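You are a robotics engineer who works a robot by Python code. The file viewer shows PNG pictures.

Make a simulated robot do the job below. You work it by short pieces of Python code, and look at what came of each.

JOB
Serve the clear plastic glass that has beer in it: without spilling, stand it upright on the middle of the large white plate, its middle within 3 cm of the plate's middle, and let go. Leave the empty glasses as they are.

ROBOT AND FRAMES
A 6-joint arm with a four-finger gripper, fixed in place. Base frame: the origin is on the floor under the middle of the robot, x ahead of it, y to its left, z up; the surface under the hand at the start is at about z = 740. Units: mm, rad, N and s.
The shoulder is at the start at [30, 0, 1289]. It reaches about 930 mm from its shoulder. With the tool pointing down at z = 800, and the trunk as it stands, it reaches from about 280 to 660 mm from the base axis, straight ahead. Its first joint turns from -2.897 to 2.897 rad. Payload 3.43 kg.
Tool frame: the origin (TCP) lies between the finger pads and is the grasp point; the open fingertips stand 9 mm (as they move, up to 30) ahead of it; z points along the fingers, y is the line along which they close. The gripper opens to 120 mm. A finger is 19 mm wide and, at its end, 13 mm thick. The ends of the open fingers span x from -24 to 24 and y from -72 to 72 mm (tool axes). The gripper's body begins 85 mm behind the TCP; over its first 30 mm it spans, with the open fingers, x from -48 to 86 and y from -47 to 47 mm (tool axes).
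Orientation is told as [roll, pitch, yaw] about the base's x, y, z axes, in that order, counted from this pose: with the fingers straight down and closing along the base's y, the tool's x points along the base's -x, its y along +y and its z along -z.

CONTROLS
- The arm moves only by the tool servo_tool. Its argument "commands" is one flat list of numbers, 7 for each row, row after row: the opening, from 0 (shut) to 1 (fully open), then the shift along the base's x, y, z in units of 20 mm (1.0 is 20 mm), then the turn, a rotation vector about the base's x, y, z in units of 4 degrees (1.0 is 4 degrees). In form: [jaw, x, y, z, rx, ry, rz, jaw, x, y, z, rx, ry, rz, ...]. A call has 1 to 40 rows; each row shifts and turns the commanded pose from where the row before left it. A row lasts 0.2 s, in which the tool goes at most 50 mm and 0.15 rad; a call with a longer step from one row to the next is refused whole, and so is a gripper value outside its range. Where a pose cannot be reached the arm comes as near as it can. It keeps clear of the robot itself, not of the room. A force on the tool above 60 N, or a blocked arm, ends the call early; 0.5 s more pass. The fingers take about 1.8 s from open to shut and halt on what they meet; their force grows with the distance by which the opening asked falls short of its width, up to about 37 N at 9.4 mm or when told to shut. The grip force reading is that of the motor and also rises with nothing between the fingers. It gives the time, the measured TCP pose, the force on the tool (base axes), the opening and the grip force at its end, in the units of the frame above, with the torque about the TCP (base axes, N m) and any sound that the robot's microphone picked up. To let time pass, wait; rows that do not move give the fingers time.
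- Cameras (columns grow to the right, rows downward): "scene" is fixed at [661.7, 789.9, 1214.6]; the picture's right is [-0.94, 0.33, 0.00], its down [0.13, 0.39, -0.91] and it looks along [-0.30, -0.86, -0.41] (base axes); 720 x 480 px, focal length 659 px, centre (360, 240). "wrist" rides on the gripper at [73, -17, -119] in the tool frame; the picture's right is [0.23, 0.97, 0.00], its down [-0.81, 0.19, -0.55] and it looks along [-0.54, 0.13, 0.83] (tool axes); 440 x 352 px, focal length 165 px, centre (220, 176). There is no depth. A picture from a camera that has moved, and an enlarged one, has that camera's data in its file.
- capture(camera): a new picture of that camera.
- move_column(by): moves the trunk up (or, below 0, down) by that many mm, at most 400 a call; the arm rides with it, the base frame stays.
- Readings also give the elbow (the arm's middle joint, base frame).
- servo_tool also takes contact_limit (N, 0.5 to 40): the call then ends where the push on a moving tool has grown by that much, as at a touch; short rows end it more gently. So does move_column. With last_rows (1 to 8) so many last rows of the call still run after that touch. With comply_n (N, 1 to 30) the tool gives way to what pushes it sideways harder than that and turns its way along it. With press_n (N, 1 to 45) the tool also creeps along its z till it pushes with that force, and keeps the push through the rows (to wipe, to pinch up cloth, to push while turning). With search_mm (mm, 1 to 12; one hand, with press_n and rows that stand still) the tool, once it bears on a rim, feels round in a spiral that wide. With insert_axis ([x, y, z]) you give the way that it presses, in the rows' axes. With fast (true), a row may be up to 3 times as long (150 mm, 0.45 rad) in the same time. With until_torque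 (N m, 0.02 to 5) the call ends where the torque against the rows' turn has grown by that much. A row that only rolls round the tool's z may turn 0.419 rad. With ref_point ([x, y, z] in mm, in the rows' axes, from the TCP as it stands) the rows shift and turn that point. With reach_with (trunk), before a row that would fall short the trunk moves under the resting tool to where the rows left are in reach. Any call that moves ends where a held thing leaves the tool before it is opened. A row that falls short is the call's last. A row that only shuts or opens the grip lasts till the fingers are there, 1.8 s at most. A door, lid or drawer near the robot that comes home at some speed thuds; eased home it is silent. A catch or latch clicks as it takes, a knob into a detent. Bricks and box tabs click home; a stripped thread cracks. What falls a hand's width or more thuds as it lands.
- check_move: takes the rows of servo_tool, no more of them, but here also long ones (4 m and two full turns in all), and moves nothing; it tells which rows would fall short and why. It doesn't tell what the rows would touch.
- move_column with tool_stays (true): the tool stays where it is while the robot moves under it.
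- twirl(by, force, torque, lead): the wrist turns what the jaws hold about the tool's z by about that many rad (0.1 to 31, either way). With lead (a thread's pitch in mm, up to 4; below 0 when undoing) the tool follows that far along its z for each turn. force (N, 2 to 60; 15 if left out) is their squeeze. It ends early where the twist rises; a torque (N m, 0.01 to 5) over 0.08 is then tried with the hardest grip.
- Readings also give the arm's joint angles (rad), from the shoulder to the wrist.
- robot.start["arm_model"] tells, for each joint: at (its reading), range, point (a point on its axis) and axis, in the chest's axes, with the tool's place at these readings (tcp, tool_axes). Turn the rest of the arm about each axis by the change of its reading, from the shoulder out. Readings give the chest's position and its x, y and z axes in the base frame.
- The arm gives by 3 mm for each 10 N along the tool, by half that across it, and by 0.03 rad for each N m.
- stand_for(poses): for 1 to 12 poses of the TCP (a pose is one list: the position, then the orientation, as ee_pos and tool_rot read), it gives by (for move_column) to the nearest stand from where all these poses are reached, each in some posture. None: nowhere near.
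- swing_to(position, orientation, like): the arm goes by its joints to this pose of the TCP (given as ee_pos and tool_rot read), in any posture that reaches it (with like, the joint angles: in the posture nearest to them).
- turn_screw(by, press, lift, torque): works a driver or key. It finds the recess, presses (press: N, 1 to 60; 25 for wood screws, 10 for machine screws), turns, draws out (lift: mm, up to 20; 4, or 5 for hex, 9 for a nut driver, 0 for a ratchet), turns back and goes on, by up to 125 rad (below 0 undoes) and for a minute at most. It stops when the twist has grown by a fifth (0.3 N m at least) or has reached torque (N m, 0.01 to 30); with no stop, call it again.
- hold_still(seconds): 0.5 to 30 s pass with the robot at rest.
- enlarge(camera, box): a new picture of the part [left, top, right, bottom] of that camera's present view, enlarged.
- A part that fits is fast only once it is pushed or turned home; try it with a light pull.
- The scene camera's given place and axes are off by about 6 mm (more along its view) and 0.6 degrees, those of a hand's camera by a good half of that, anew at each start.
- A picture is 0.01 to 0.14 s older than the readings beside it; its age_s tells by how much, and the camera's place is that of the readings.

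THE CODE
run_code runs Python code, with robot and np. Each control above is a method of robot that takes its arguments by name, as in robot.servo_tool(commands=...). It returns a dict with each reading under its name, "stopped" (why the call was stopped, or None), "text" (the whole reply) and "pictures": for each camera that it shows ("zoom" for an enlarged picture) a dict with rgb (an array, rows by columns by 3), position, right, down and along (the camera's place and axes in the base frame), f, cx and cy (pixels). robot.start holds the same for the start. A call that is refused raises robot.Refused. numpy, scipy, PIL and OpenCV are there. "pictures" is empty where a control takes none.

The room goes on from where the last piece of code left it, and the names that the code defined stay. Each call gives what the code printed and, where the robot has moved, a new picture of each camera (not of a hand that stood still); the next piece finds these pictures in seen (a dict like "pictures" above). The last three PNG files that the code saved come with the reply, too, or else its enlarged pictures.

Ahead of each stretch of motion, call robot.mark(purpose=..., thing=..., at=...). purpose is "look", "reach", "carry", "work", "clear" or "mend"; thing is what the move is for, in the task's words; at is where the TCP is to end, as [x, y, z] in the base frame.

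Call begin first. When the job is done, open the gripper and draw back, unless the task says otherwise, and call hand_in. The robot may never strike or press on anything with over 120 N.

Request:
begin()

```text
The code runs in /workdir/runs/start0.
time_s: 0.0
ee_pos: [498.9, 190.2, 922.9]
tool_rot: [-0.001, 0.001, 0.0]
contact_force: [0.1, -0.3, -0.1]
torque: [-0.01, -0.03, 0.0]
finger_gap: 119.8
finger_force: 0.0
joint angles: [-0.386, 1.019, 0.0, 1.635, 0.0, 0.485, 0.386]
elbow: [326.6, 118.5, 1443.1]
trunk travel left (down, up): [-200.0, 240.0]
chest position: [0.9, -0.8, 1288.1]
chest axes: [[1.0, -0.0002, 0.0], [0.0002, 1.0, 0.0], [0.0, 0.0, 1.0]]
at 0 s; pictures: scene, wrist
```

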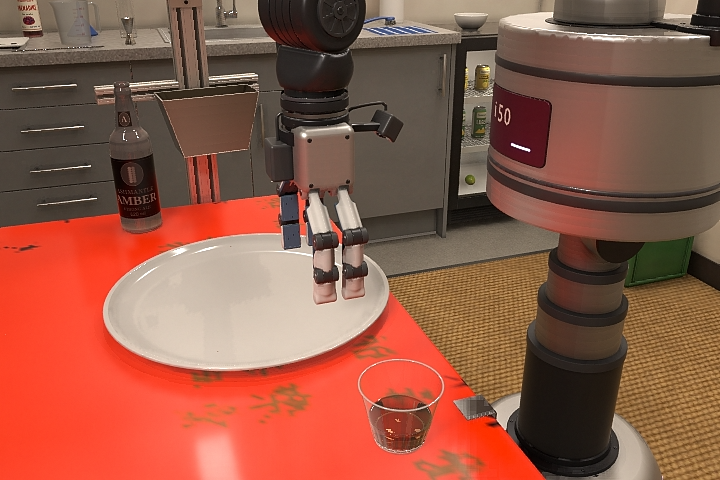

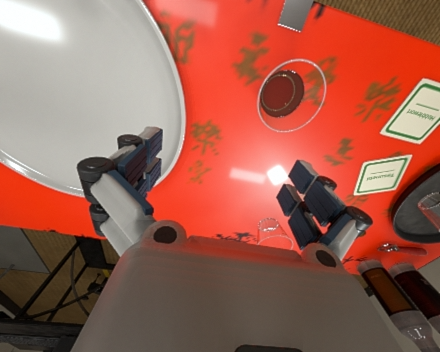

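```python
from PIL import Image
import json
print({k:v for k,v in robot.start.items() if k not in ('pictures','text')})
for c,p in robot.start['pictures'].items():
    print(c,{k:v for k,v in p.items() if k!='rgb'})
S0=robot.start['pictures']['scene'];W0=robot.start['pictures']['wrist']
z1=robot.enlarge(camera='scene',box=[330,340,510,460])['pictures']['zoom']
z2=robot.enlarge(camera='wrist',box=[230,30,370,142])['pictures']['zoom']
Image.fromarray(z1['rgb']).save('a.png');Image.fromarray(z2['rgb']).save('b.png')
z3=robot.enlarge(camera='wrist',box=[0,0,440,352])['pictures']['zoom']
print(z3['rgb'].shape)
Image.fromarray(W0['rgb']).resize((1320,1056),Image.LANCZOS).save('c.png')
for z in (z1,z2,z3): print({k:v for k,v in z.items() if k!='rgb'}, z['rgb'].shape)
```

```text
{'stopped': None, 'time_s': 0.0, 'ee_pos': [498.9, 190.2, 922.9], 'tool_rot': [-0.001, 0.001, 0.0], 'contact_force': [0.1, -0.3, -0.1], 'torque': [-0.01, -0.03, 0.0], 'finger_gap': 119.8, 'finger_force': 0.0, 'joint angles': [-0.386, 1.019, 0.0, 1.635, 0.0, 0.485, 0.386], 'elbow': [326.6, 118.5, 1443.1], 'trunk travel left (down, up)': [-200.0, 240.0], 'chest position': [0.9, -0.8, 1288.1], 'chest axes': [[1.0, -0.0002, 0.0], [0.0002, 1.0, 0.0], [0.0, 0.0, 1.0]], 'arm_model': {'at': [-0.38589, 1.01997, 0.0, 1.63555, 0.0, 0.48607, 0.38607], 'range': [[-2.86234, 2.86234], [-1.46608, 2.05949], [0.0, 0.0], [0.03491, 2.56563], [-2.86234, 2.86234], [-2.00713, 2.00713], [-3.00197, 3.00197]], 'point': [[30.0, 0.0, -163.8], [30.0, 0.0, 0.0], [113.7, 34.0, 55.5], [327.1, 120.7, 153.5], [402.6, 151.4, 78.5], [498.7, 190.4, -117.8], [498.7, 190.4, -187.8]], 'axis': [[0.0, 0.0, -1.0], [-0.3763, 0.9265, 0.0], [0.0, 0.0, 0.0], [-0.3763, 0.9265, 0.0], [0.4328, 0.1758, -0.8842], [-0.3764, 0.9265, 0.0], [0.0001, 0.0, -1.0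]], 'slides': [False, False, False, False, False, False, False], 'tcp': [498.7, 190.4, -365.8], 'tool_axes': [[-1.0, 0.0002, -0.0001], [0.0002, 1.0, 0.0], [0.0001, 0.0, -1.0]]}}
scene {'position': array([ 661.7,  789.9, 1214.6]), 'right': array([-0.9442,  0.3292,  0.    ]), 'down': array([ 0.1345,  0.3856, -0.9128]), 'along': array([-0.3005, -0.8619, -0.4084]), 'f': 659.4, 'cx': 360.0, 'cy': 240.0, 'age_s': 0.113}
wrist {'position': array([ 424.6,  172.5, 1041.2]), 'right': array([-2.287e-01,  9.735e-01, -3.000e-04]), 'down': array([0.8116, 0.1909, 0.5522]), 'along': array([ 0.5376,  0.1261, -0.8337]), 'f': 164.9, 'cx': 220.0, 'cy': 176.0, 'age_s': 0.114}
(352, 440, 3)
{'position': array([ 661.7,  789.9, 1214.6]), 'right': array([-0.9442,  0.3292,  0.    ]), 'down': array([ 0.1345,  0.3856, -0.9128]), 'along': array([-0.3005, -0.8619, -0.4084]), 'f': 2637.6, 'cx': 120.0, 'cy': -400.0, 'age_s': 0.113} (480, 720, 3)
{'position': array([ 424.6,  172.5, 1041.2]), 'right': array([-2.287e-01,  9.735e-01, -3.000e-04]), 'down': array([0.8116, 0.1909, 0.5522]), 'along': array([ 0.5376,  0.1261, -0.8337]), 'f': 518.2, 'cx': -31.4, 'cy': 458.9, 'age_s': 0.114} (352, 440, 3)
{'position': array([ 424.6,  172.5, 1041.2]), 'right': array([-2.287e-01,  9.735e-01, -3.000e-04]), 'down': array([0.8116, 0.1909, 0.5522]), 'along': array([ 0.5376,  0.1261, -0.8337]), 'f': 164.9, 'cx': 220.0, 'cy': 176.0, 'age_s': 0.114} (352, 440, 3)
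at 0 s; pictures: a.png, b.png, c.png
```

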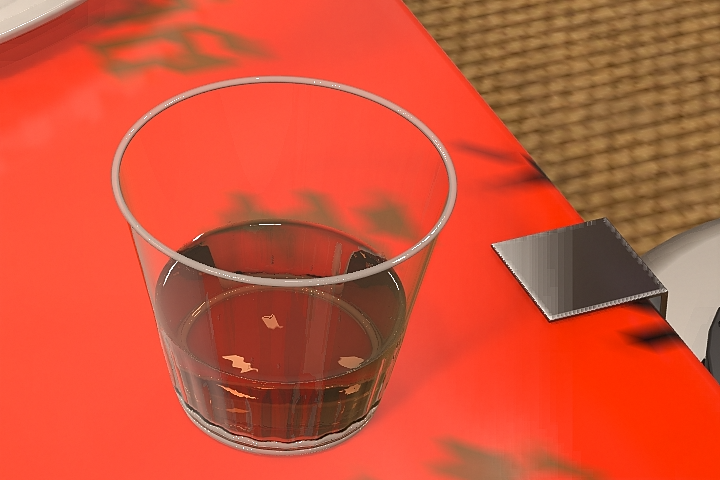

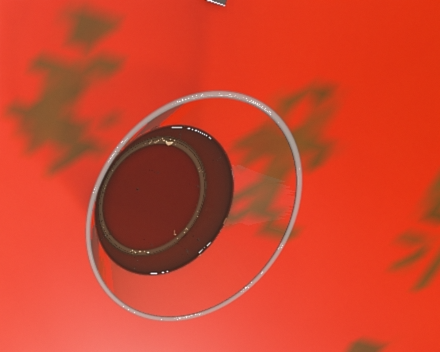

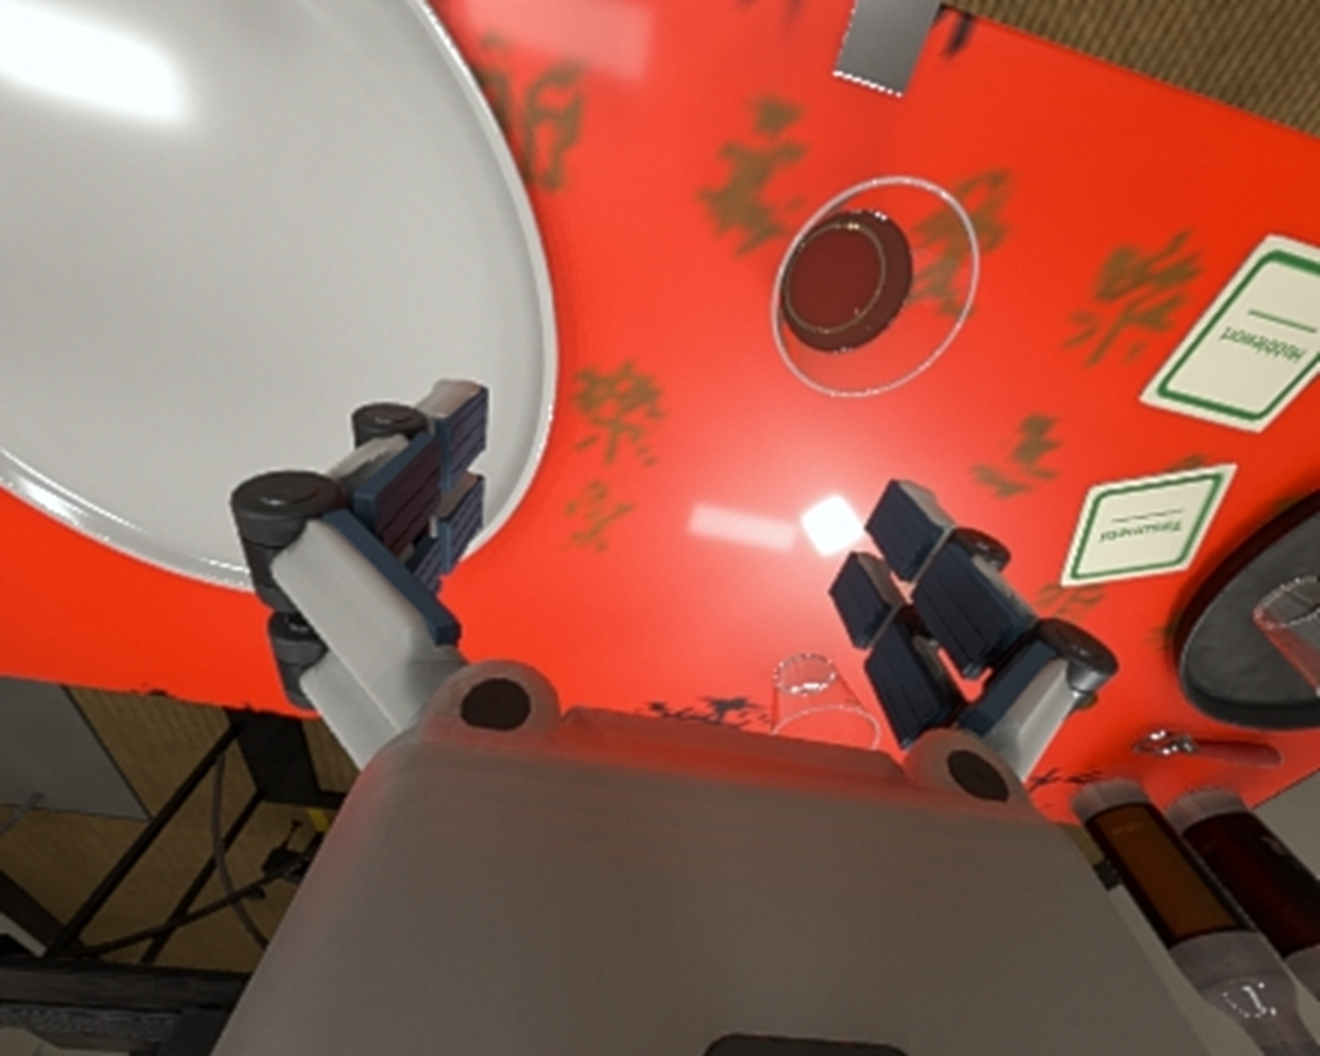

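```python
def zoom(cam,box,name=None,scale=1):
    z=robot.enlarge(camera=cam,box=box)['pictures']['zoom']
    if name:
        im=Image.fromarray(z['rgb'])
        if scale!=1: im=im.resize((int(im.width*scale),int(im.height*scale)),Image.LANCZOS)
        im.save(name)
    return z
z4=zoom('wrist',[230,195,320,267],'a.png',2)
z5=zoom('wrist',[350,160,440,232+40],'b.png',2)
z6=zoom('scene',[90,200,405,410],'c.png',2)
for z in (z4,z5,z6): print({k:v for k,v in z.items() if k!='rgb'}, z['rgb'].shape)
```

```text
{'position': array([ 424.6,  172.5, 1041.2]), 'right': array([-2.287e-01,  9.735e-01, -3.000e-04]), 'down': array([0.8116, 0.1909, 0.5522]), 'along': array([ 0.5376,  0.1261, -0.8337]), 'f': 806.0, 'cx': -48.9, 'cy': -92.9, 'age_s': 0.114} (352, 440, 3)
{'position': array([ 424.6,  172.5, 1041.2]), 'right': array([-2.287e-01,  9.735e-01, -3.000e-04]), 'down': array([0.8116, 0.1909, 0.5522]), 'along': array([ 0.5376,  0.1261, -0.8337]), 'f': 518.2, 'cx': -251.4, 'cy': 50.3, 'age_s': 0.114} (352, 440, 3)
{'position': array([ 661.7,  789.9, 1214.6]), 'right': array([-0.9442,  0.3292,  0.    ]), 'down': array([ 0.1345,  0.3856, -0.9128]), 'along': array([-0.3005, -0.8619, -0.4084]), 'f': 1507.2, 'cx': 617.1, 'cy': 91.4, 'age_s': 0.113} (480, 720, 3)
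at 0 s; pictures: a.png, b.png, c.png
```

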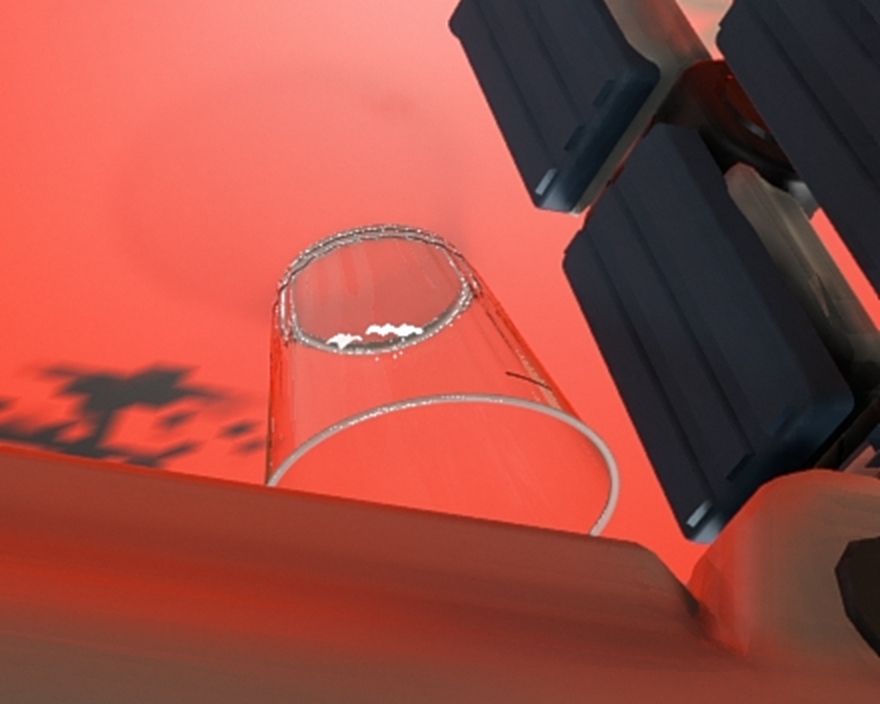

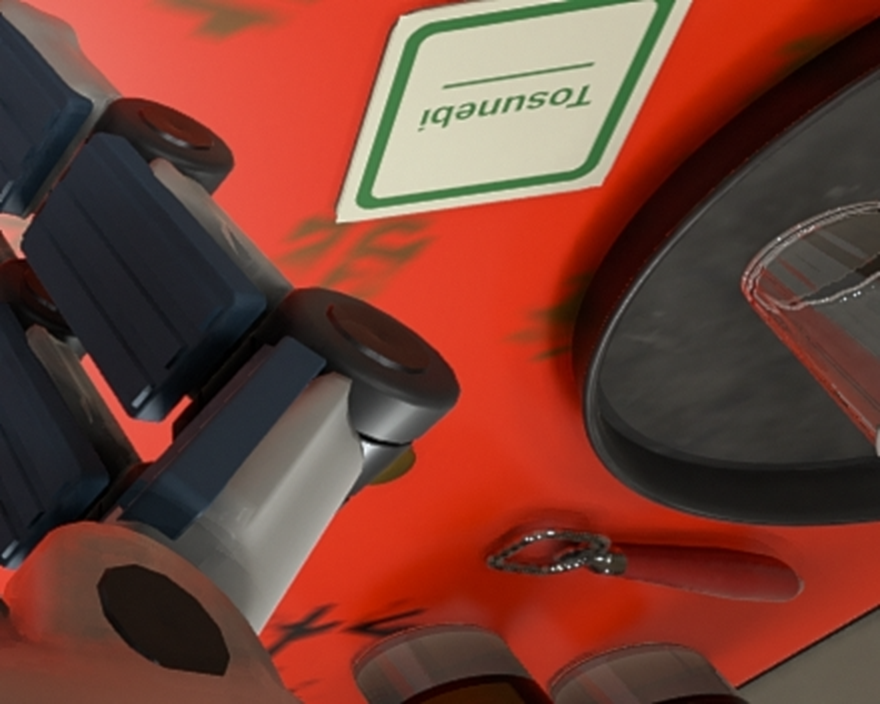

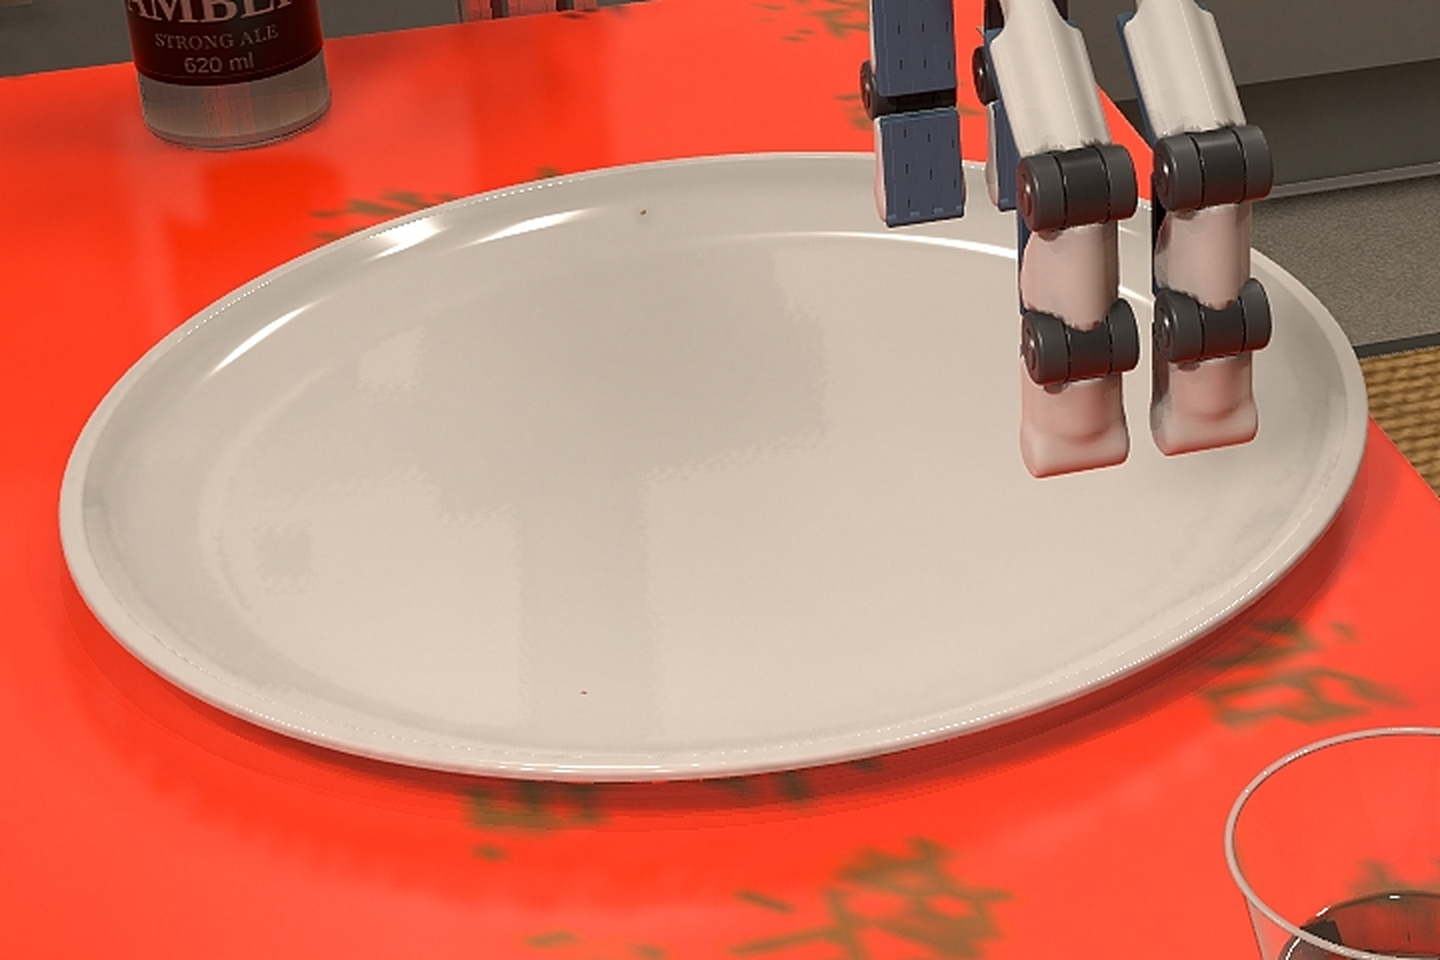

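```python
from scipy.optimize import least_squares
import cv2
def ray(p,u,v):
    d=p['along']+p['right']*(u-p['cx'])/p['f']+p['down']*(v-p['cy'])/p['f']
    return d/np.linalg.norm(d)
def onz(p,u,v,z):
    d=ray(p,u,v);return p['position']+d*(z-p['position'][2])/d[2]
def proj(p,X):
    d=np.atleast_2d(X)-p['position']
    a=d@p['along'];return np.stack([p['cx']+p['f']*(d@p['right'])/a,p['cy']+p['f']*(d@p['down'])/a],-1)
def circ(P):
    P=np.array(P)[:,:2];A=np.c_[2*P,np.ones(len(P))];s=np.linalg.lstsq(A,(P**2).sum(1),rcond=None)[0]
    r=np.sqrt(s[2]+s[0]**2+s[1]**2);return s[:2],r,np.std(np.linalg.norm(P-s[:2],axis=1))
rimS=[(116,180),(128,138),(170,103),(220,85),(275,79),(340,87),(400,112),(440,148),(453,187),(440,226),(400,260),(340,279),(285,283),(220,274),(165,249),(128,215)]
rimW=[(215,94),(255,103),(285,132),(299,180),(293,222),(270,265),(230,299),(170,319),(125,309),(97,278),(88,233),(97,185),(122,143),(165,108)]
for z in (790,800,805,810,815,820,830):
    print(z,circ([onz(z1,*q,z) for q in rimS]),circ([onz(z2,*q,z) for q in rimW]))
baseS=[(182,408),(200,431),(240,450),(285,456),(330,448),(362,431),(379,407)]
for z in (735,740,745): print('base',z,circ([onz(z1,*q,z) for q in baseS]))
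plS=[(60,515),(80,440),(150,352),(250,283),(400,217),(560,173),(700,155),(800,152),(1290,278),(1345,335),(1368,410),(1345,495),(1270,585),(1150,660),(1000,722),(850,760),(650,779),(500,773),(350,745),(200,688),(100,608)]
plS=[(u/2,v/2) for u,v in plS]
plW=[(432,0),(485,80),(525,170),(549,260),(558,350),(552,430),(525,500),(470,556),(240,590),(150,575),(60,530),(0,490)]
plW=[(u/3,v/3) for u,v in plW]
for z in (745,750,755,760,765,770,780):
    print(z,circ([onz(z6,*q,z) for q in plS]),circ([onz(W0,*q,z) for q in plW]))
```

```text
790 (array([431.25144853, 260.63912332]), np.float64(44.42932555894145), np.float64(0.13651875741347946)) (array([439.44765223, 277.34349974]), np.float64(45.54468332675295), np.float64(0.3636451946334179))
800 (array([436.67887555, 273.10405211]), np.float64(43.38294483452083), np.float64(0.13330352525581085)) (array([438.85658328, 273.16979354]), np.float64(43.73159879941039), np.float64(0.3491688731910655))
805 (array([439.39258906, 279.33651651]), np.float64(42.859754472313206), np.float64(0.13169590917697122)) (array([438.5610488 , 271.08294044]), np.float64(42.82505653574102), np.float64(0.3419307124698819))
810 (array([442.10630258, 285.56898091]), np.float64(42.336564110099104), np.float64(0.13008829309813044)) (array([438.26551432, 268.99608734]), np.float64(41.918514272074056), np.float64(0.3346925517487038))
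815 (array([444.82001609, 291.80144531]), np.float64(41.81337374788941), np.float64(0.12848067701929577)) (array([437.96997984, 266.90923424]), np.float64(41.01197200840187), np.float64(0.3274543910275268))
820 (array([447.5337296 , 298.03390971]), np.float64(41.290183385677246), np.float64(0.12687306094046286)) (array([437.67444536, 264.82238114]), np.float64(40.105429744734074), np.float64(0.3202162303063524))
830 (array([452.96115663, 310.4988385 ]), np.float64(40.24380266125453), np.float64(0.12365782878280729)) (array([437.0833764 , 260.64867494]), np.float64(38.292345217397155), np.float64(0.3057399088639973))
base 735 (array([437.88398221, 276.10987612]), np.float64(27.865344317584984), np.float64(0.1929286495067792))
base 740 (array([440.21734353, 281.46632028]), np.float64(27.574838225873936), np.float64(0.19091729994979612))
base 745 (array([442.55070485, 286.82276444]), np.float64(27.284332134151725), np.float64(0.1889059503927867))
745 (array([529.28651788, -87.50312883]), np.float64(207.53546699496584), np.float64(0.9290617085901127)) (array([536.97137817, -81.18752695]), np.float64(215.5109905000618), np.float64(2.7388528443668725))
750 (array([530.69637182, -78.16110233]), np.float64(205.32576227825786), np.float64(0.9191696546230579)) (array([535.07449468, -76.90515816]), np.float64(211.87306020737287), np.float64(2.6926196768254056))
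755 (array([532.10622576, -68.81907583]), np.float64(203.1160575615553), np.float64(0.9092776006559787)) (array([533.17761118, -72.62278937]), np.float64(208.2351299153773), np.float64(2.6463865092980523))
760 (array([533.5160797 , -59.47704933]), np.float64(200.90635284486524), np.float64(0.8993855466889507)) (array([531.28072769, -68.34042058]), np.float64(204.5971996233213), np.float64(2.6001533417694263))
765 (array([534.92593364, -50.13502284]), np.float64(198.69664812819596), np.float64(0.8894934927218942)) (array([529.3838442 , -64.05805179]), np.float64(200.959269330445), np.float64(2.553920174223297))
770 (array([536.33578758, -40.79299633]), np.float64(196.48694341122007), np.float64(0.8796014387545377)) (array([527.4869607 , -59.77568301]), np.float64(197.32133903875533), np.float64(2.5076870067023656))
780 (array([539.15549547, -22.10894333]), np.float64(192.06753397777575), np.float64(0.8598173308203368)) (array([523.69319371, -51.21094544]), np.float64(190.04547845494568), np.float64(2.415220671651469))
at 0 s; pictures: none, as the robot has not moved
```

```python
def mj(t): return t*t*(3-2*t)
def rows_from(pts,jaw):
    pts=np.array(pts,float);d=np.diff(pts,axis=0)/20
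    jaw=np.broadcast_to(jaw,(len(d),))
    return [float(x) for j,s in zip(jaw,d) for x in (j,*s,0,0,0)]
def bez(ctrl,n,prof=mj):
    c=np.array(ctrl,float);out=[]
    for t in prof(np.linspace(0,1,n+1)):
        q=c.copy()
        while len(q)>1:q=q[:-1]*(1-t)+q[1:]*t
        out.append(q[0])
    return np.array(out)
p0=np.array(robot.start['ee_pos']);tgt=[438,273,845]
pts=bez([p0,[445,263,905],tgt],8)
cmd=rows_from(pts,1.0)
print(robot.check_move(commands=cmd)['text'])
robot.mark(purpose='reach',thing='clear plastic glass with beer',at=[438,273,804])
r=robot.servo_tool(commands=cmd);print(r['text'])
z7=zoom('wrist',[140,70,340,230],'a.png',2)
z8=zoom('scene',[300,280,540,440+40],'b.png',1)
```

```text
every row is in reach
time_s: 2.1
ee_pos: [438.4, 273.3, 846.0]
tool_rot: [-0.001, 0.001, 0.0]
contact_force: [0.3, -0.3, 0.3]
torque: [0.03, -0.01, 0.01]
finger_gap: 119.8
finger_force: 0.0
joint angles: [-0.59, 1.189, 0.0, 1.595, -0.002, 0.358, 0.592]
elbow: [314.2, 190.9, 1389.4]
joints allow a turn about the tool's z of: [2.443, -3.491]
trunk travel left (down, up): [-200.0, 240.0]
chest position: [0.9, -0.8, 1288.2]
chest axes: [[1.0, 0.0, 0.0], [0.0, 1.0, 0.0], [0.0, 0.0, 1.0]]
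at 2 s; pictures: scene, wrist, a.png, b.png
```

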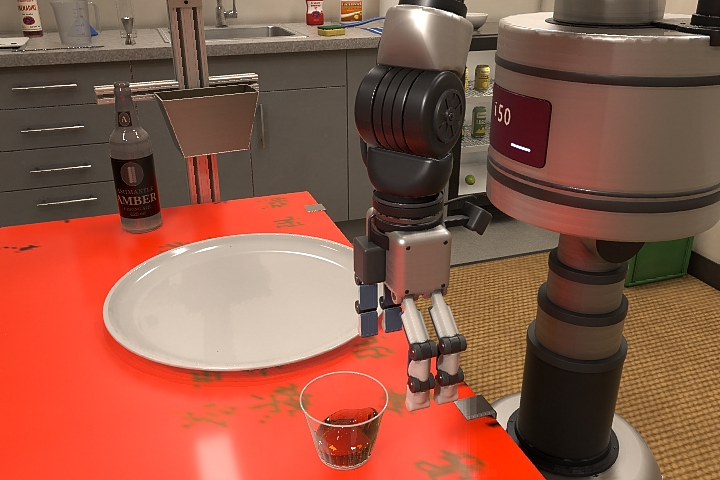

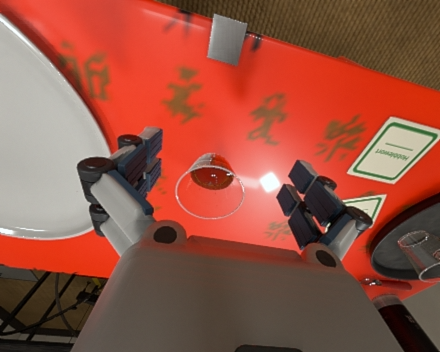

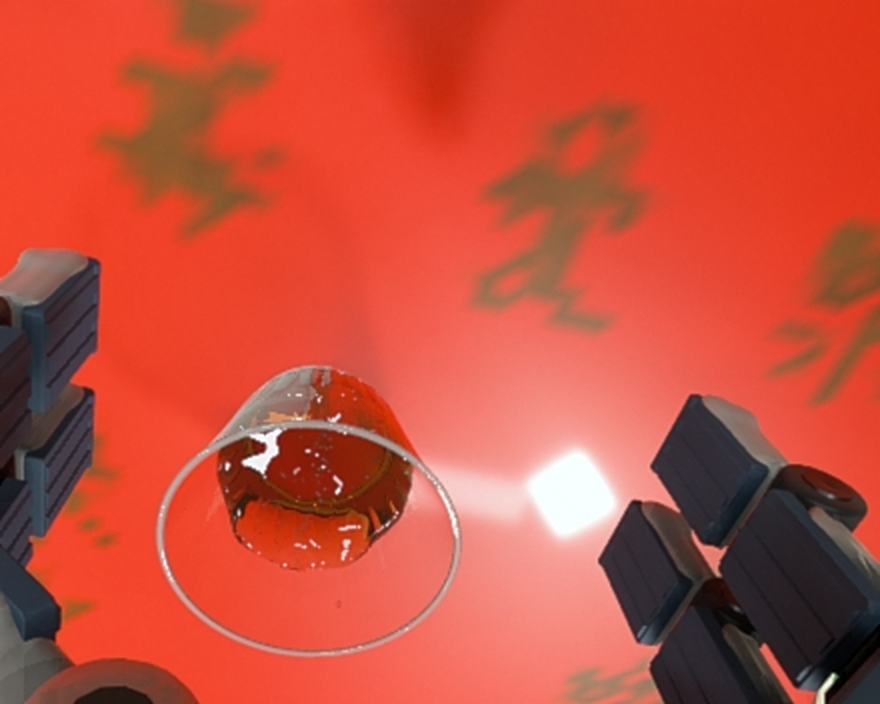

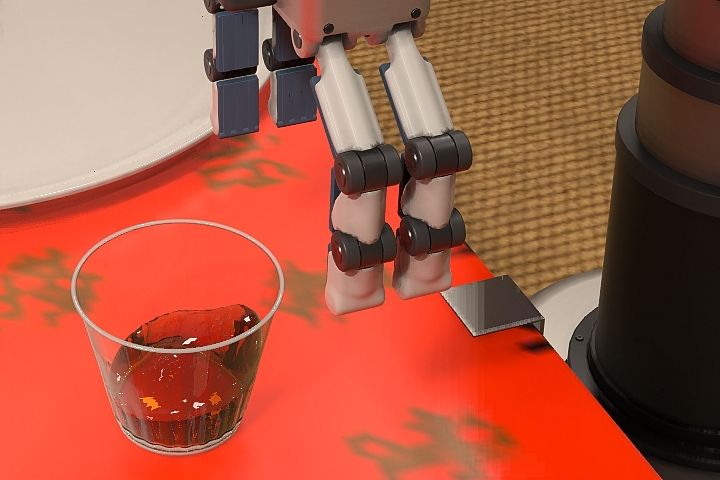

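```python
print(robot.hold_still(seconds=1.0)['text'])
z9=zoom('scene',[270,350,435,480-20+20],'a.png',1)
z10=zoom('wrist',[160,140,260,220+8],'b.png',2)
for z in (z7,z8,z9,z10): print({k:v for k,v in z.items() if k!='rgb'}, z['rgb'].shape)
```

```text
time_s: 5.5
ee_pos: [438.6, 273.3, 846.2]
tool_rot: [-0.001, 0.001, 0.0]
contact_force: [-0.2, 0.1, 1.1]
mean force: [0.1, -0.25, 0.1]
torque: [0.0, -0.04, 0.0]
finger_gap: 119.8
finger_force: 0.0
joint angles: [-0.59, 1.189, 0.0, 1.595, 0.0, 0.358, 0.59]
elbow: [314.2, 190.9, 1389.4]
trunk travel left (down, up): [-200.0, 240.0]
chest position: [0.9, -0.8, 1288.1]
chest axes: [[1.0, 0.0, 0.0], [0.0, 1.0, 0.0], [0.0, 0.0, 1.0]]
{'position': array([363.9, 257.3, 963.5]), 'right': array([-2.296e-01,  9.733e-01, -9.000e-04]), 'down': array([0.8108, 0.1918, 0.5531]), 'along': array([ 0.5385,  0.1262, -0.8331]), 'f': 362.7, 'cx': 176.0, 'cy': 233.2, 'age_s': 0.101} (352, 440, 3)
{'position': array([ 661.7,  789.9, 1214.6]), 'right': array([-0.9442,  0.3292,  0.    ]), 'down': array([ 0.1345,  0.3856, -0.9128]), 'along': array([-0.3005, -0.8619, -0.4084]), 'f': 1582.5, 'cx': 216.0, 'cy': -96.0, 'age_s': 0.107} (480, 720, 3)
{'position': array([ 661.7,  789.9, 1214.6]), 'right': array([-0.9442,  0.3292,  0.    ]), 'down': array([ 0.1345,  0.3856, -0.9128]), 'along': array([-0.3005, -0.8619, -0.4084]), 'f': 2434.7, 'cx': 387.7, 'cy': -406.2, 'age_s': 0.108} (480, 720, 3)
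{'position': array([364. , 257.2, 963.7]), 'right': array([-2.295e-01,  9.733e-01, -4.000e-04]), 'down': array([0.8107, 0.1914, 0.5534]), 'along': array([ 0.5387,  0.1266, -0.8329]), 'f': 659.5, 'cx': 260.0, 'cy': 144.0, 'age_s': 0.109} (352, 440, 3)
at 6 s; pictures: scene, wrist, a.png, b.png
```

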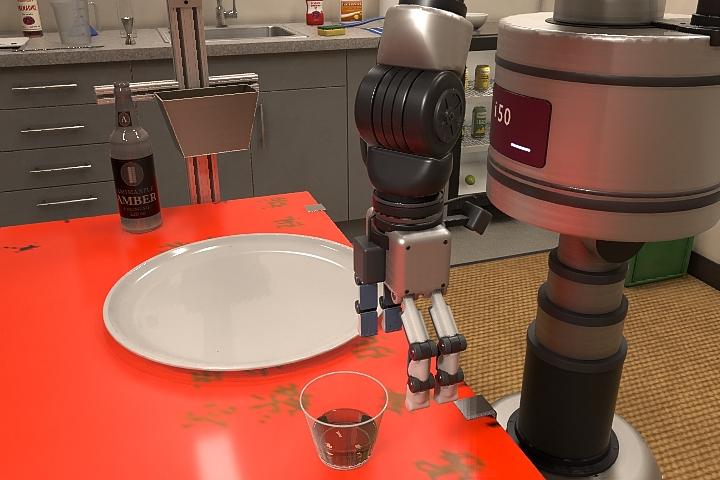

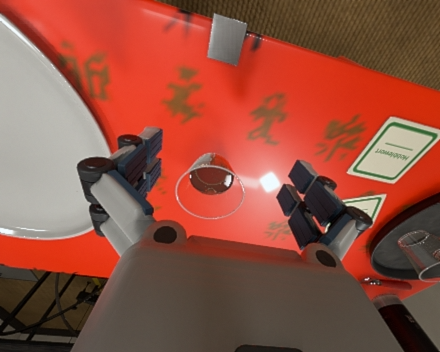

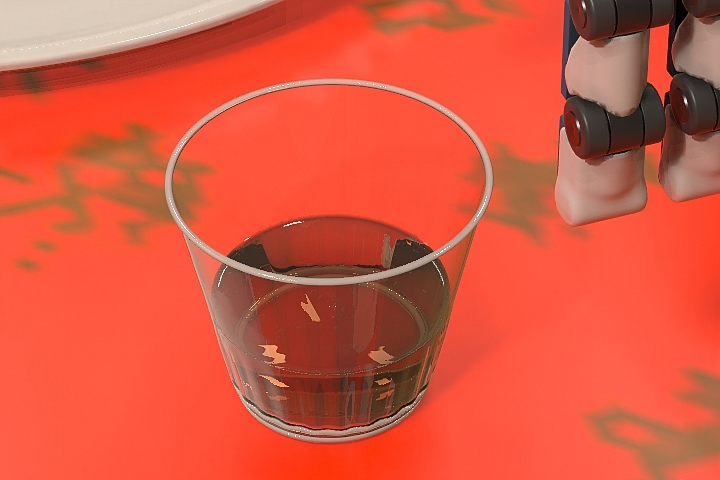

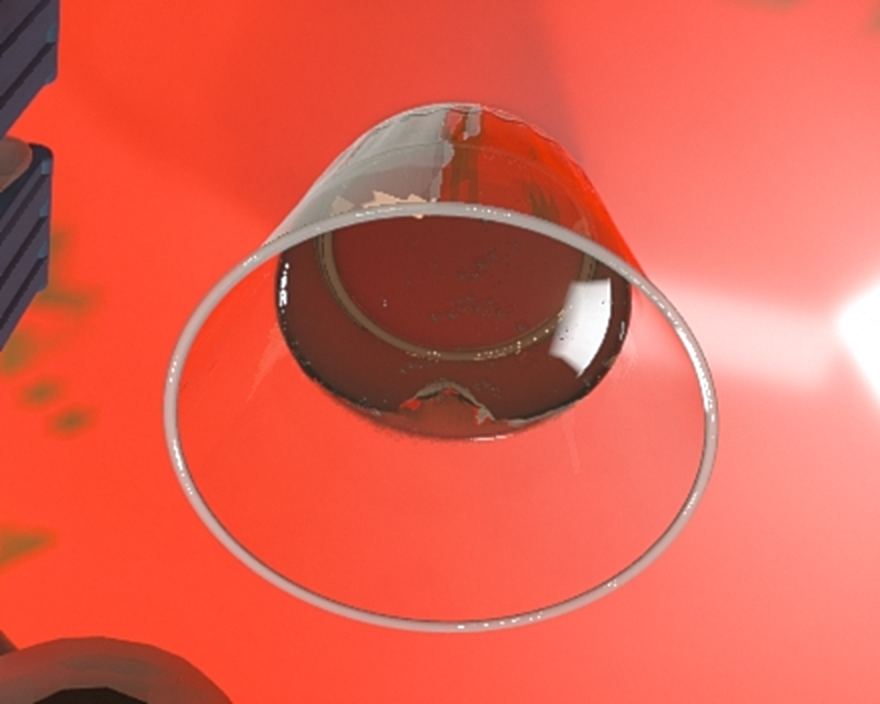

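```python
def refine(p,c,r,z,mode='rim',n=72,w=4):
    # rim is grey on red: take the peak of the blue+green channel along the radius
    img=p['rgb'].astype(float);g=(img[...,2]+img[...,1]-img[...,0]*1.0)
    g=cv2.GaussianBlur(g,(0,0),1.0);out=[]
    from scipy.ndimage import map_coordinates
    for a in np.linspace(0,2*np.pi,n,endpoint=False):
        rr=np.linspace(r-w,r+w,61)
        uv=proj(p,np.c_[c[0]+rr*np.cos(a),c[1]+rr*np.sin(a),np.full(61,z)])
        s=map_coordinates(g,[uv[:,1]-.5,uv[:,0]-.5],order=1)
        k=s.argmax()
        if 3<k<57: out.append(uv[k])
    return np.array(out)
rimS2=[(169,188),(185,140),(230,103),(280,86),(330,82),(400,92),(455,122),(489,180),(475,222),(430,260),(330,281),(260,273),(200,243)]
rimW2=[(u/2,v/2) for u,v in [(171,410),(195,320),(260,255),(340,218),(440,208),(540,226),(630,272),(690,340),(712,420),(690,505),(615,583),(540,615),(460,626),(360,616),(270,577),(200,505)]]
for z in (795,798,800,802,805,810):
    print(z,circ([onz(z9,*q,z) for q in rimS2]),circ([onz(z10,*q,z) for q in rimW2]))
baseS2=[(238,398),(255,419),(290,437),(330,443),(370,437),(405,419),(425,396)]
for z in (730,735,740): print('base',z,circ([onz(z9,*q,z) for q in baseS2]), onz(z10,455/2,102/2,z))
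# check scene camera against the fingertips
T=np.array([438.6,273.3,846.2])
print(proj(z8,[T+[24,72,-9],T+[5,72,-9],T+[-24,72,-9],T+[24,-60,-9],T+[5,-60,-9],T+[-24,-60,-9]]))
# table height from the clamp corners in both wrist views
W1=seen['wrist']
def tri(ps):
    A=np.zeros((3,3));b=np.zeros(3)
    for p,u,v in ps:
        d=ray(p,u,v);M=np.eye(3)-np.outer(d,d);A+=M;b+=M@p['position']
    return np.linalg.solve(A,b)
print(tri([(W0,834/3,73/3),(W1,207.5,55.5)]),tri([(W0,834/3,73/3),(z1,491,245)]),tri([(W1,207.5,55.5),(z1,491,245)]))
print(tri([(W0,903/3,96/3),(W1,238,65.5)]),tri([(W0,903/3,96/3),(z1,551,320)]),tri([(W1,238,65.5),(z1,551,320)]))
```

```text
795 (array([497.38303749, 269.17389277]), np.float64(43.86052458974534), np.float64(0.40994610230673184)) (array([505.82769801, 277.1589688 ]), np.float64(44.829524722812174), np.float64(0.18064494890740235))
798 (array([498.55784895, 272.89691069]), np.float64(43.5469364730353), np.float64(0.4070151244542167)) (array([503.30556941, 276.80403752]), np.float64(44.03231918535769), np.float64(0.17743253132159237))
800 (array([499.34105659, 275.37892264]), np.float64(43.33787772856991), np.float64(0.4050611392191953)) (array([501.62415035, 276.56741667]), np.float64(43.50084882705634), np.float64(0.17529091959772128))
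802 (array([500.12426423, 277.86093459]), np.float64(43.12881898409539), np.float64(0.4031071539841659)) (array([499.94273129, 276.33079582]), np.float64(42.96937846875202), np.float64(0.17314930787384417))
805 (array([501.29907568, 281.58395252]), np.float64(42.815230867396004), np.float64(0.40017617613162065)) (array([497.42060269, 275.97586454]), np.float64(42.172172931300246), np.float64(0.1699368902880303))
810 (array([503.25709478, 287.7889824 ]), np.float64(42.29258400621664), np.float64(0.3952912130440845)) (array([493.21705503, 275.38431242]), np.float64(40.843497035543514), np.float64(0.16458286097835326))
base 730 (array([498.34780689, 272.92744579]), np.float64(28.255158530890874), np.float64(0.0358904361085351)) [475.77762709 270.44988845 730.        ]
base 735 (array([500.03324016, 278.26145894]), np.float64(27.963627799039497), np.float64(0.03552012620236273)) [473.38615026 270.16640774 735.        ]
base 740 (array([501.71867344, 283.59547209]), np.float64(27.672097067187526), np.float64(0.03514981629613523)) [470.99467343 269.88292703 740.        ]
[[326.31566432 291.63220308]
 [372.36189074 281.25307436]
 [440.98541902 265.78487014]
 [211.93429569 116.29990498]
 [251.5817015  108.96540013]
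 [310.89280701  97.99324238]]
[357.15465582 240.70000236 728.66997837] [357.35376989 240.04804627 733.10437908] [357.16554824 241.09915808 734.08265996]
[357.60835378 277.26572499 727.49998955] [357.01713528 275.38266249 733.18641682] [357.71946832 277.3913994  735.38765637]
at 6 s; pictures: none, as the robot has not moved
```

```python
p0=np.array([438.6,273.3,846.2]);G=np.array([501,276.5,803])
pts=bez([p0,[501,276.5,850],[501,276.5,835],G],8)
jaw=[1,1,1,1,.97,.94,.91,.9]
robot.mark(purpose='reach',thing='clear plastic glass with beer',at=G.tolist())
r=robot.servo_tool(commands=rows_from(pts,jaw));print(r['text'])
za=zoom('scene',[240,320,450,480-0],'a.png',1.5)
zb=zoom('wrist',[120,70,340,246],'b.png',2)
```

```text
time_s: 7.5
ee_pos: [500.3, 276.2, 800.7]
tool_rot: [0.001, 0.001, 0.0]
contact_force: [-0.3, 0.2, -0.2]
torque: [0.0, 0.03, 0.01]
finger_gap: 107.8
finger_force: 0.0
joint angles: [-0.531, 1.388, 0.0, 1.248, 0.005, 0.506, 0.527]
elbow: [334.7, 176.8, 1314.5]
joints allow a turn about the tool's z of: [2.443, -3.491]
trunk travel left (down, up): [-200.0, 240.0]
chest position: [0.9, -0.7, 1288.1]
chest axes: [[1.0, 0.0, 0.0], [0.0, 1.0, -0.0001], [0.0, 0.0001, 1.0]]
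at 7 s; pictures: scene, wrist, a.png, b.png
```

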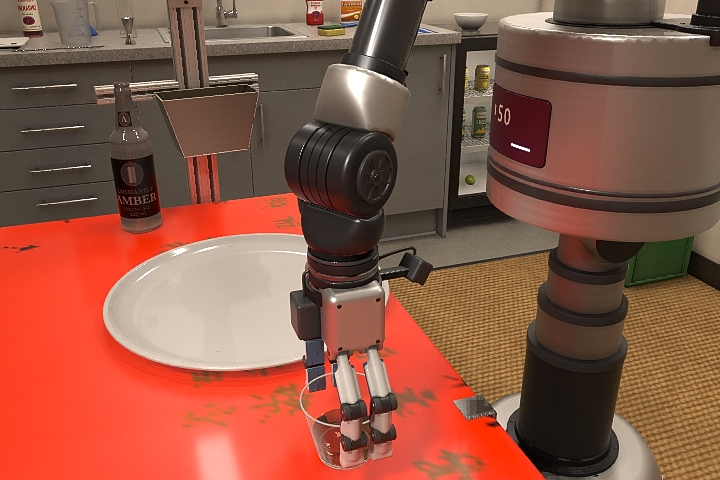

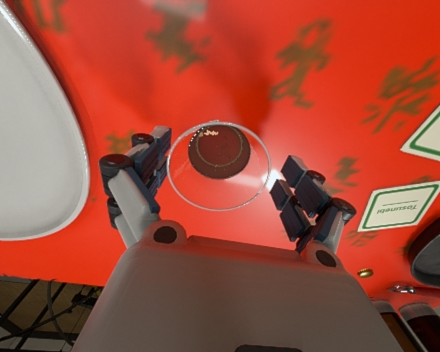

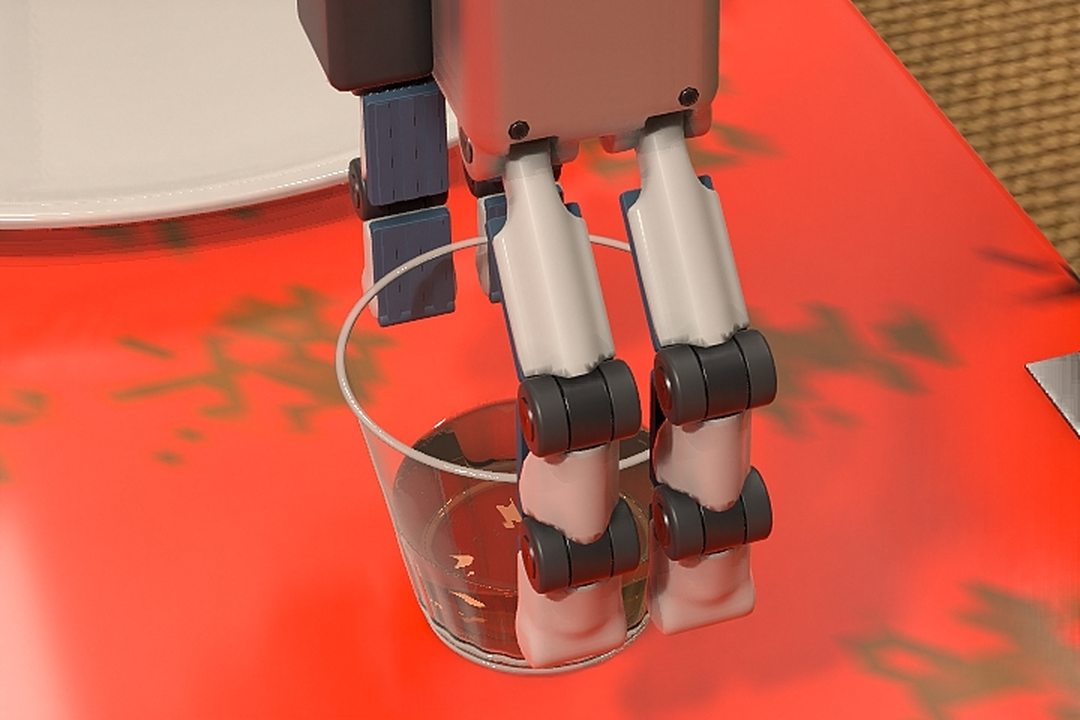

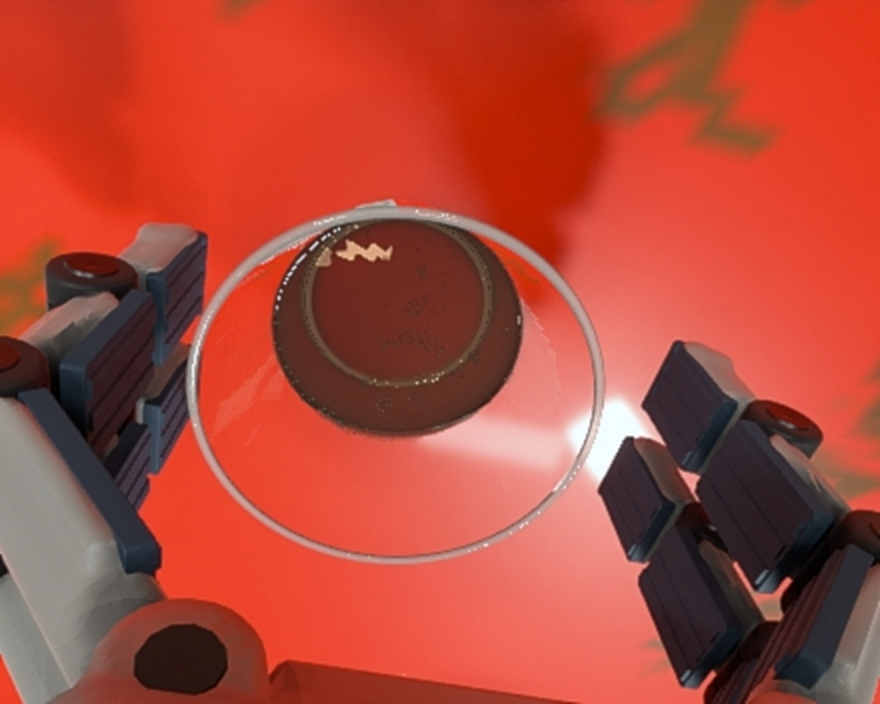

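```python
rimW3=[(u/2,v/2) for u,v in [(192,385),(210,315),(260,255),(330,219),(400,212),(470,225),(540,266),(585,322),(600,385),(580,460),(520,522),(460,550),(395,560),(320,547),(250,505),(207,448)]]
for z in (798,800,801,802,804): print(z,circ([onz(zb,*q,z) for q in rimW3]))
def ony(p,u,v,y):
    d=ray(p,u,v);return p['position']+d*(y-p['position'][1])/d[1]
# far pad corners in the scene picture
for q in [(381,326),(455,311),(372,222),(447,208)]: print(ony(za,q[0]/1.5,q[1]/1.5,276.2-54))
for q in [(205,236),(201,310),(165,362),(167,280)]: print(ony(zb,q[0]/2,q[1]/2,276.2-54))
for q in [(680,343),(643,405),(697,472),(740,405)]: print(ony(zb,q[0]/2,q[1]/2,276.2+54))
```

```text
798 (array([503.43193896, 276.50011028]), np.float64(44.41608635732954), np.float64(0.21481166259319712))
800 (array([502.18101312, 276.21392962]), np.float64(43.69387357103051), np.float64(0.21131879003069887))
801 (array([501.5555502, 276.0708393]), np.float64(43.332767177880974), np.float64(0.20957235374945146))
802 (array([500.93008728, 275.92774897]), np.float64(42.97166078472725), np.float64(0.20782591746821347))
804 (array([499.67916145, 275.64156831]), np.float64(42.24944799842954), np.float64(0.20433304490572546))
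[521.29622304 222.2        773.87272005]
[502.81193739 222.2        773.69632267]
[522.51156442 222.2        804.1024335 ]
[504.13024878 222.2        803.82459541]
[490.83545488 222.2        749.81536049]
[513.03812148 222.2        748.02656126]
[510.92583733 222.2        782.83540695]
[489.57476352 222.2        784.10661199]
[473.14619187 330.2        797.35923001]
[489.89383553 330.2        795.56579766]
[486.92281365 330.2        823.82934064]
[471.54150838 330.2        824.33342249]
at 7 s; pictures: none, as the robot has not moved
```

```python
zl=zoom('wrist',[120,115,200,179+20],'a.png',2.5)
zr=zoom('wrist',[255,145,335,209+20],'b.png',2.5)
zs=zoom('scene',[290,330,410,480],'c.png',2)
for z in (zl,zr,zs): print({k:v for k,v in z.items() if k!='rgb'}, z['rgb'].shape)
```

```text
{'position': array([426.5, 258.9, 921. ]), 'right': array([-0.2291,  0.9734,  0.0033]), 'down': array([0.8121, 0.1893, 0.552 ]), 'along': array([ 0.5367,  0.1291, -0.8339]), 'f': 690.9, 'cx': 471.4, 'cy': 255.6, 'age_s': 0.12} (352, 440, 3)
{'position': array([426.5, 258.9, 921. ]), 'right': array([-0.2291,  0.9734,  0.0033]), 'down': array([0.8121, 0.1893, 0.552 ]), 'along': array([ 0.5367,  0.1291, -0.8339]), 'f': 690.9, 'cx': -94.3, 'cy': 129.9, 'age_s': 0.12} (352, 440, 3)
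{'position': array([ 661.7,  789.9, 1214.6]), 'right': array([-0.9442,  0.3292,  0.    ]), 'down': array([ 0.1345,  0.3856, -0.9128]), 'along': array([-0.3005, -0.8619, -0.4084]), 'f': 2110.1, 'cx': 392.0, 'cy': -288.0, 'age_s': 0.12} (480, 720, 3)
at 7 s; pictures: a.png, b.png, c.png
```

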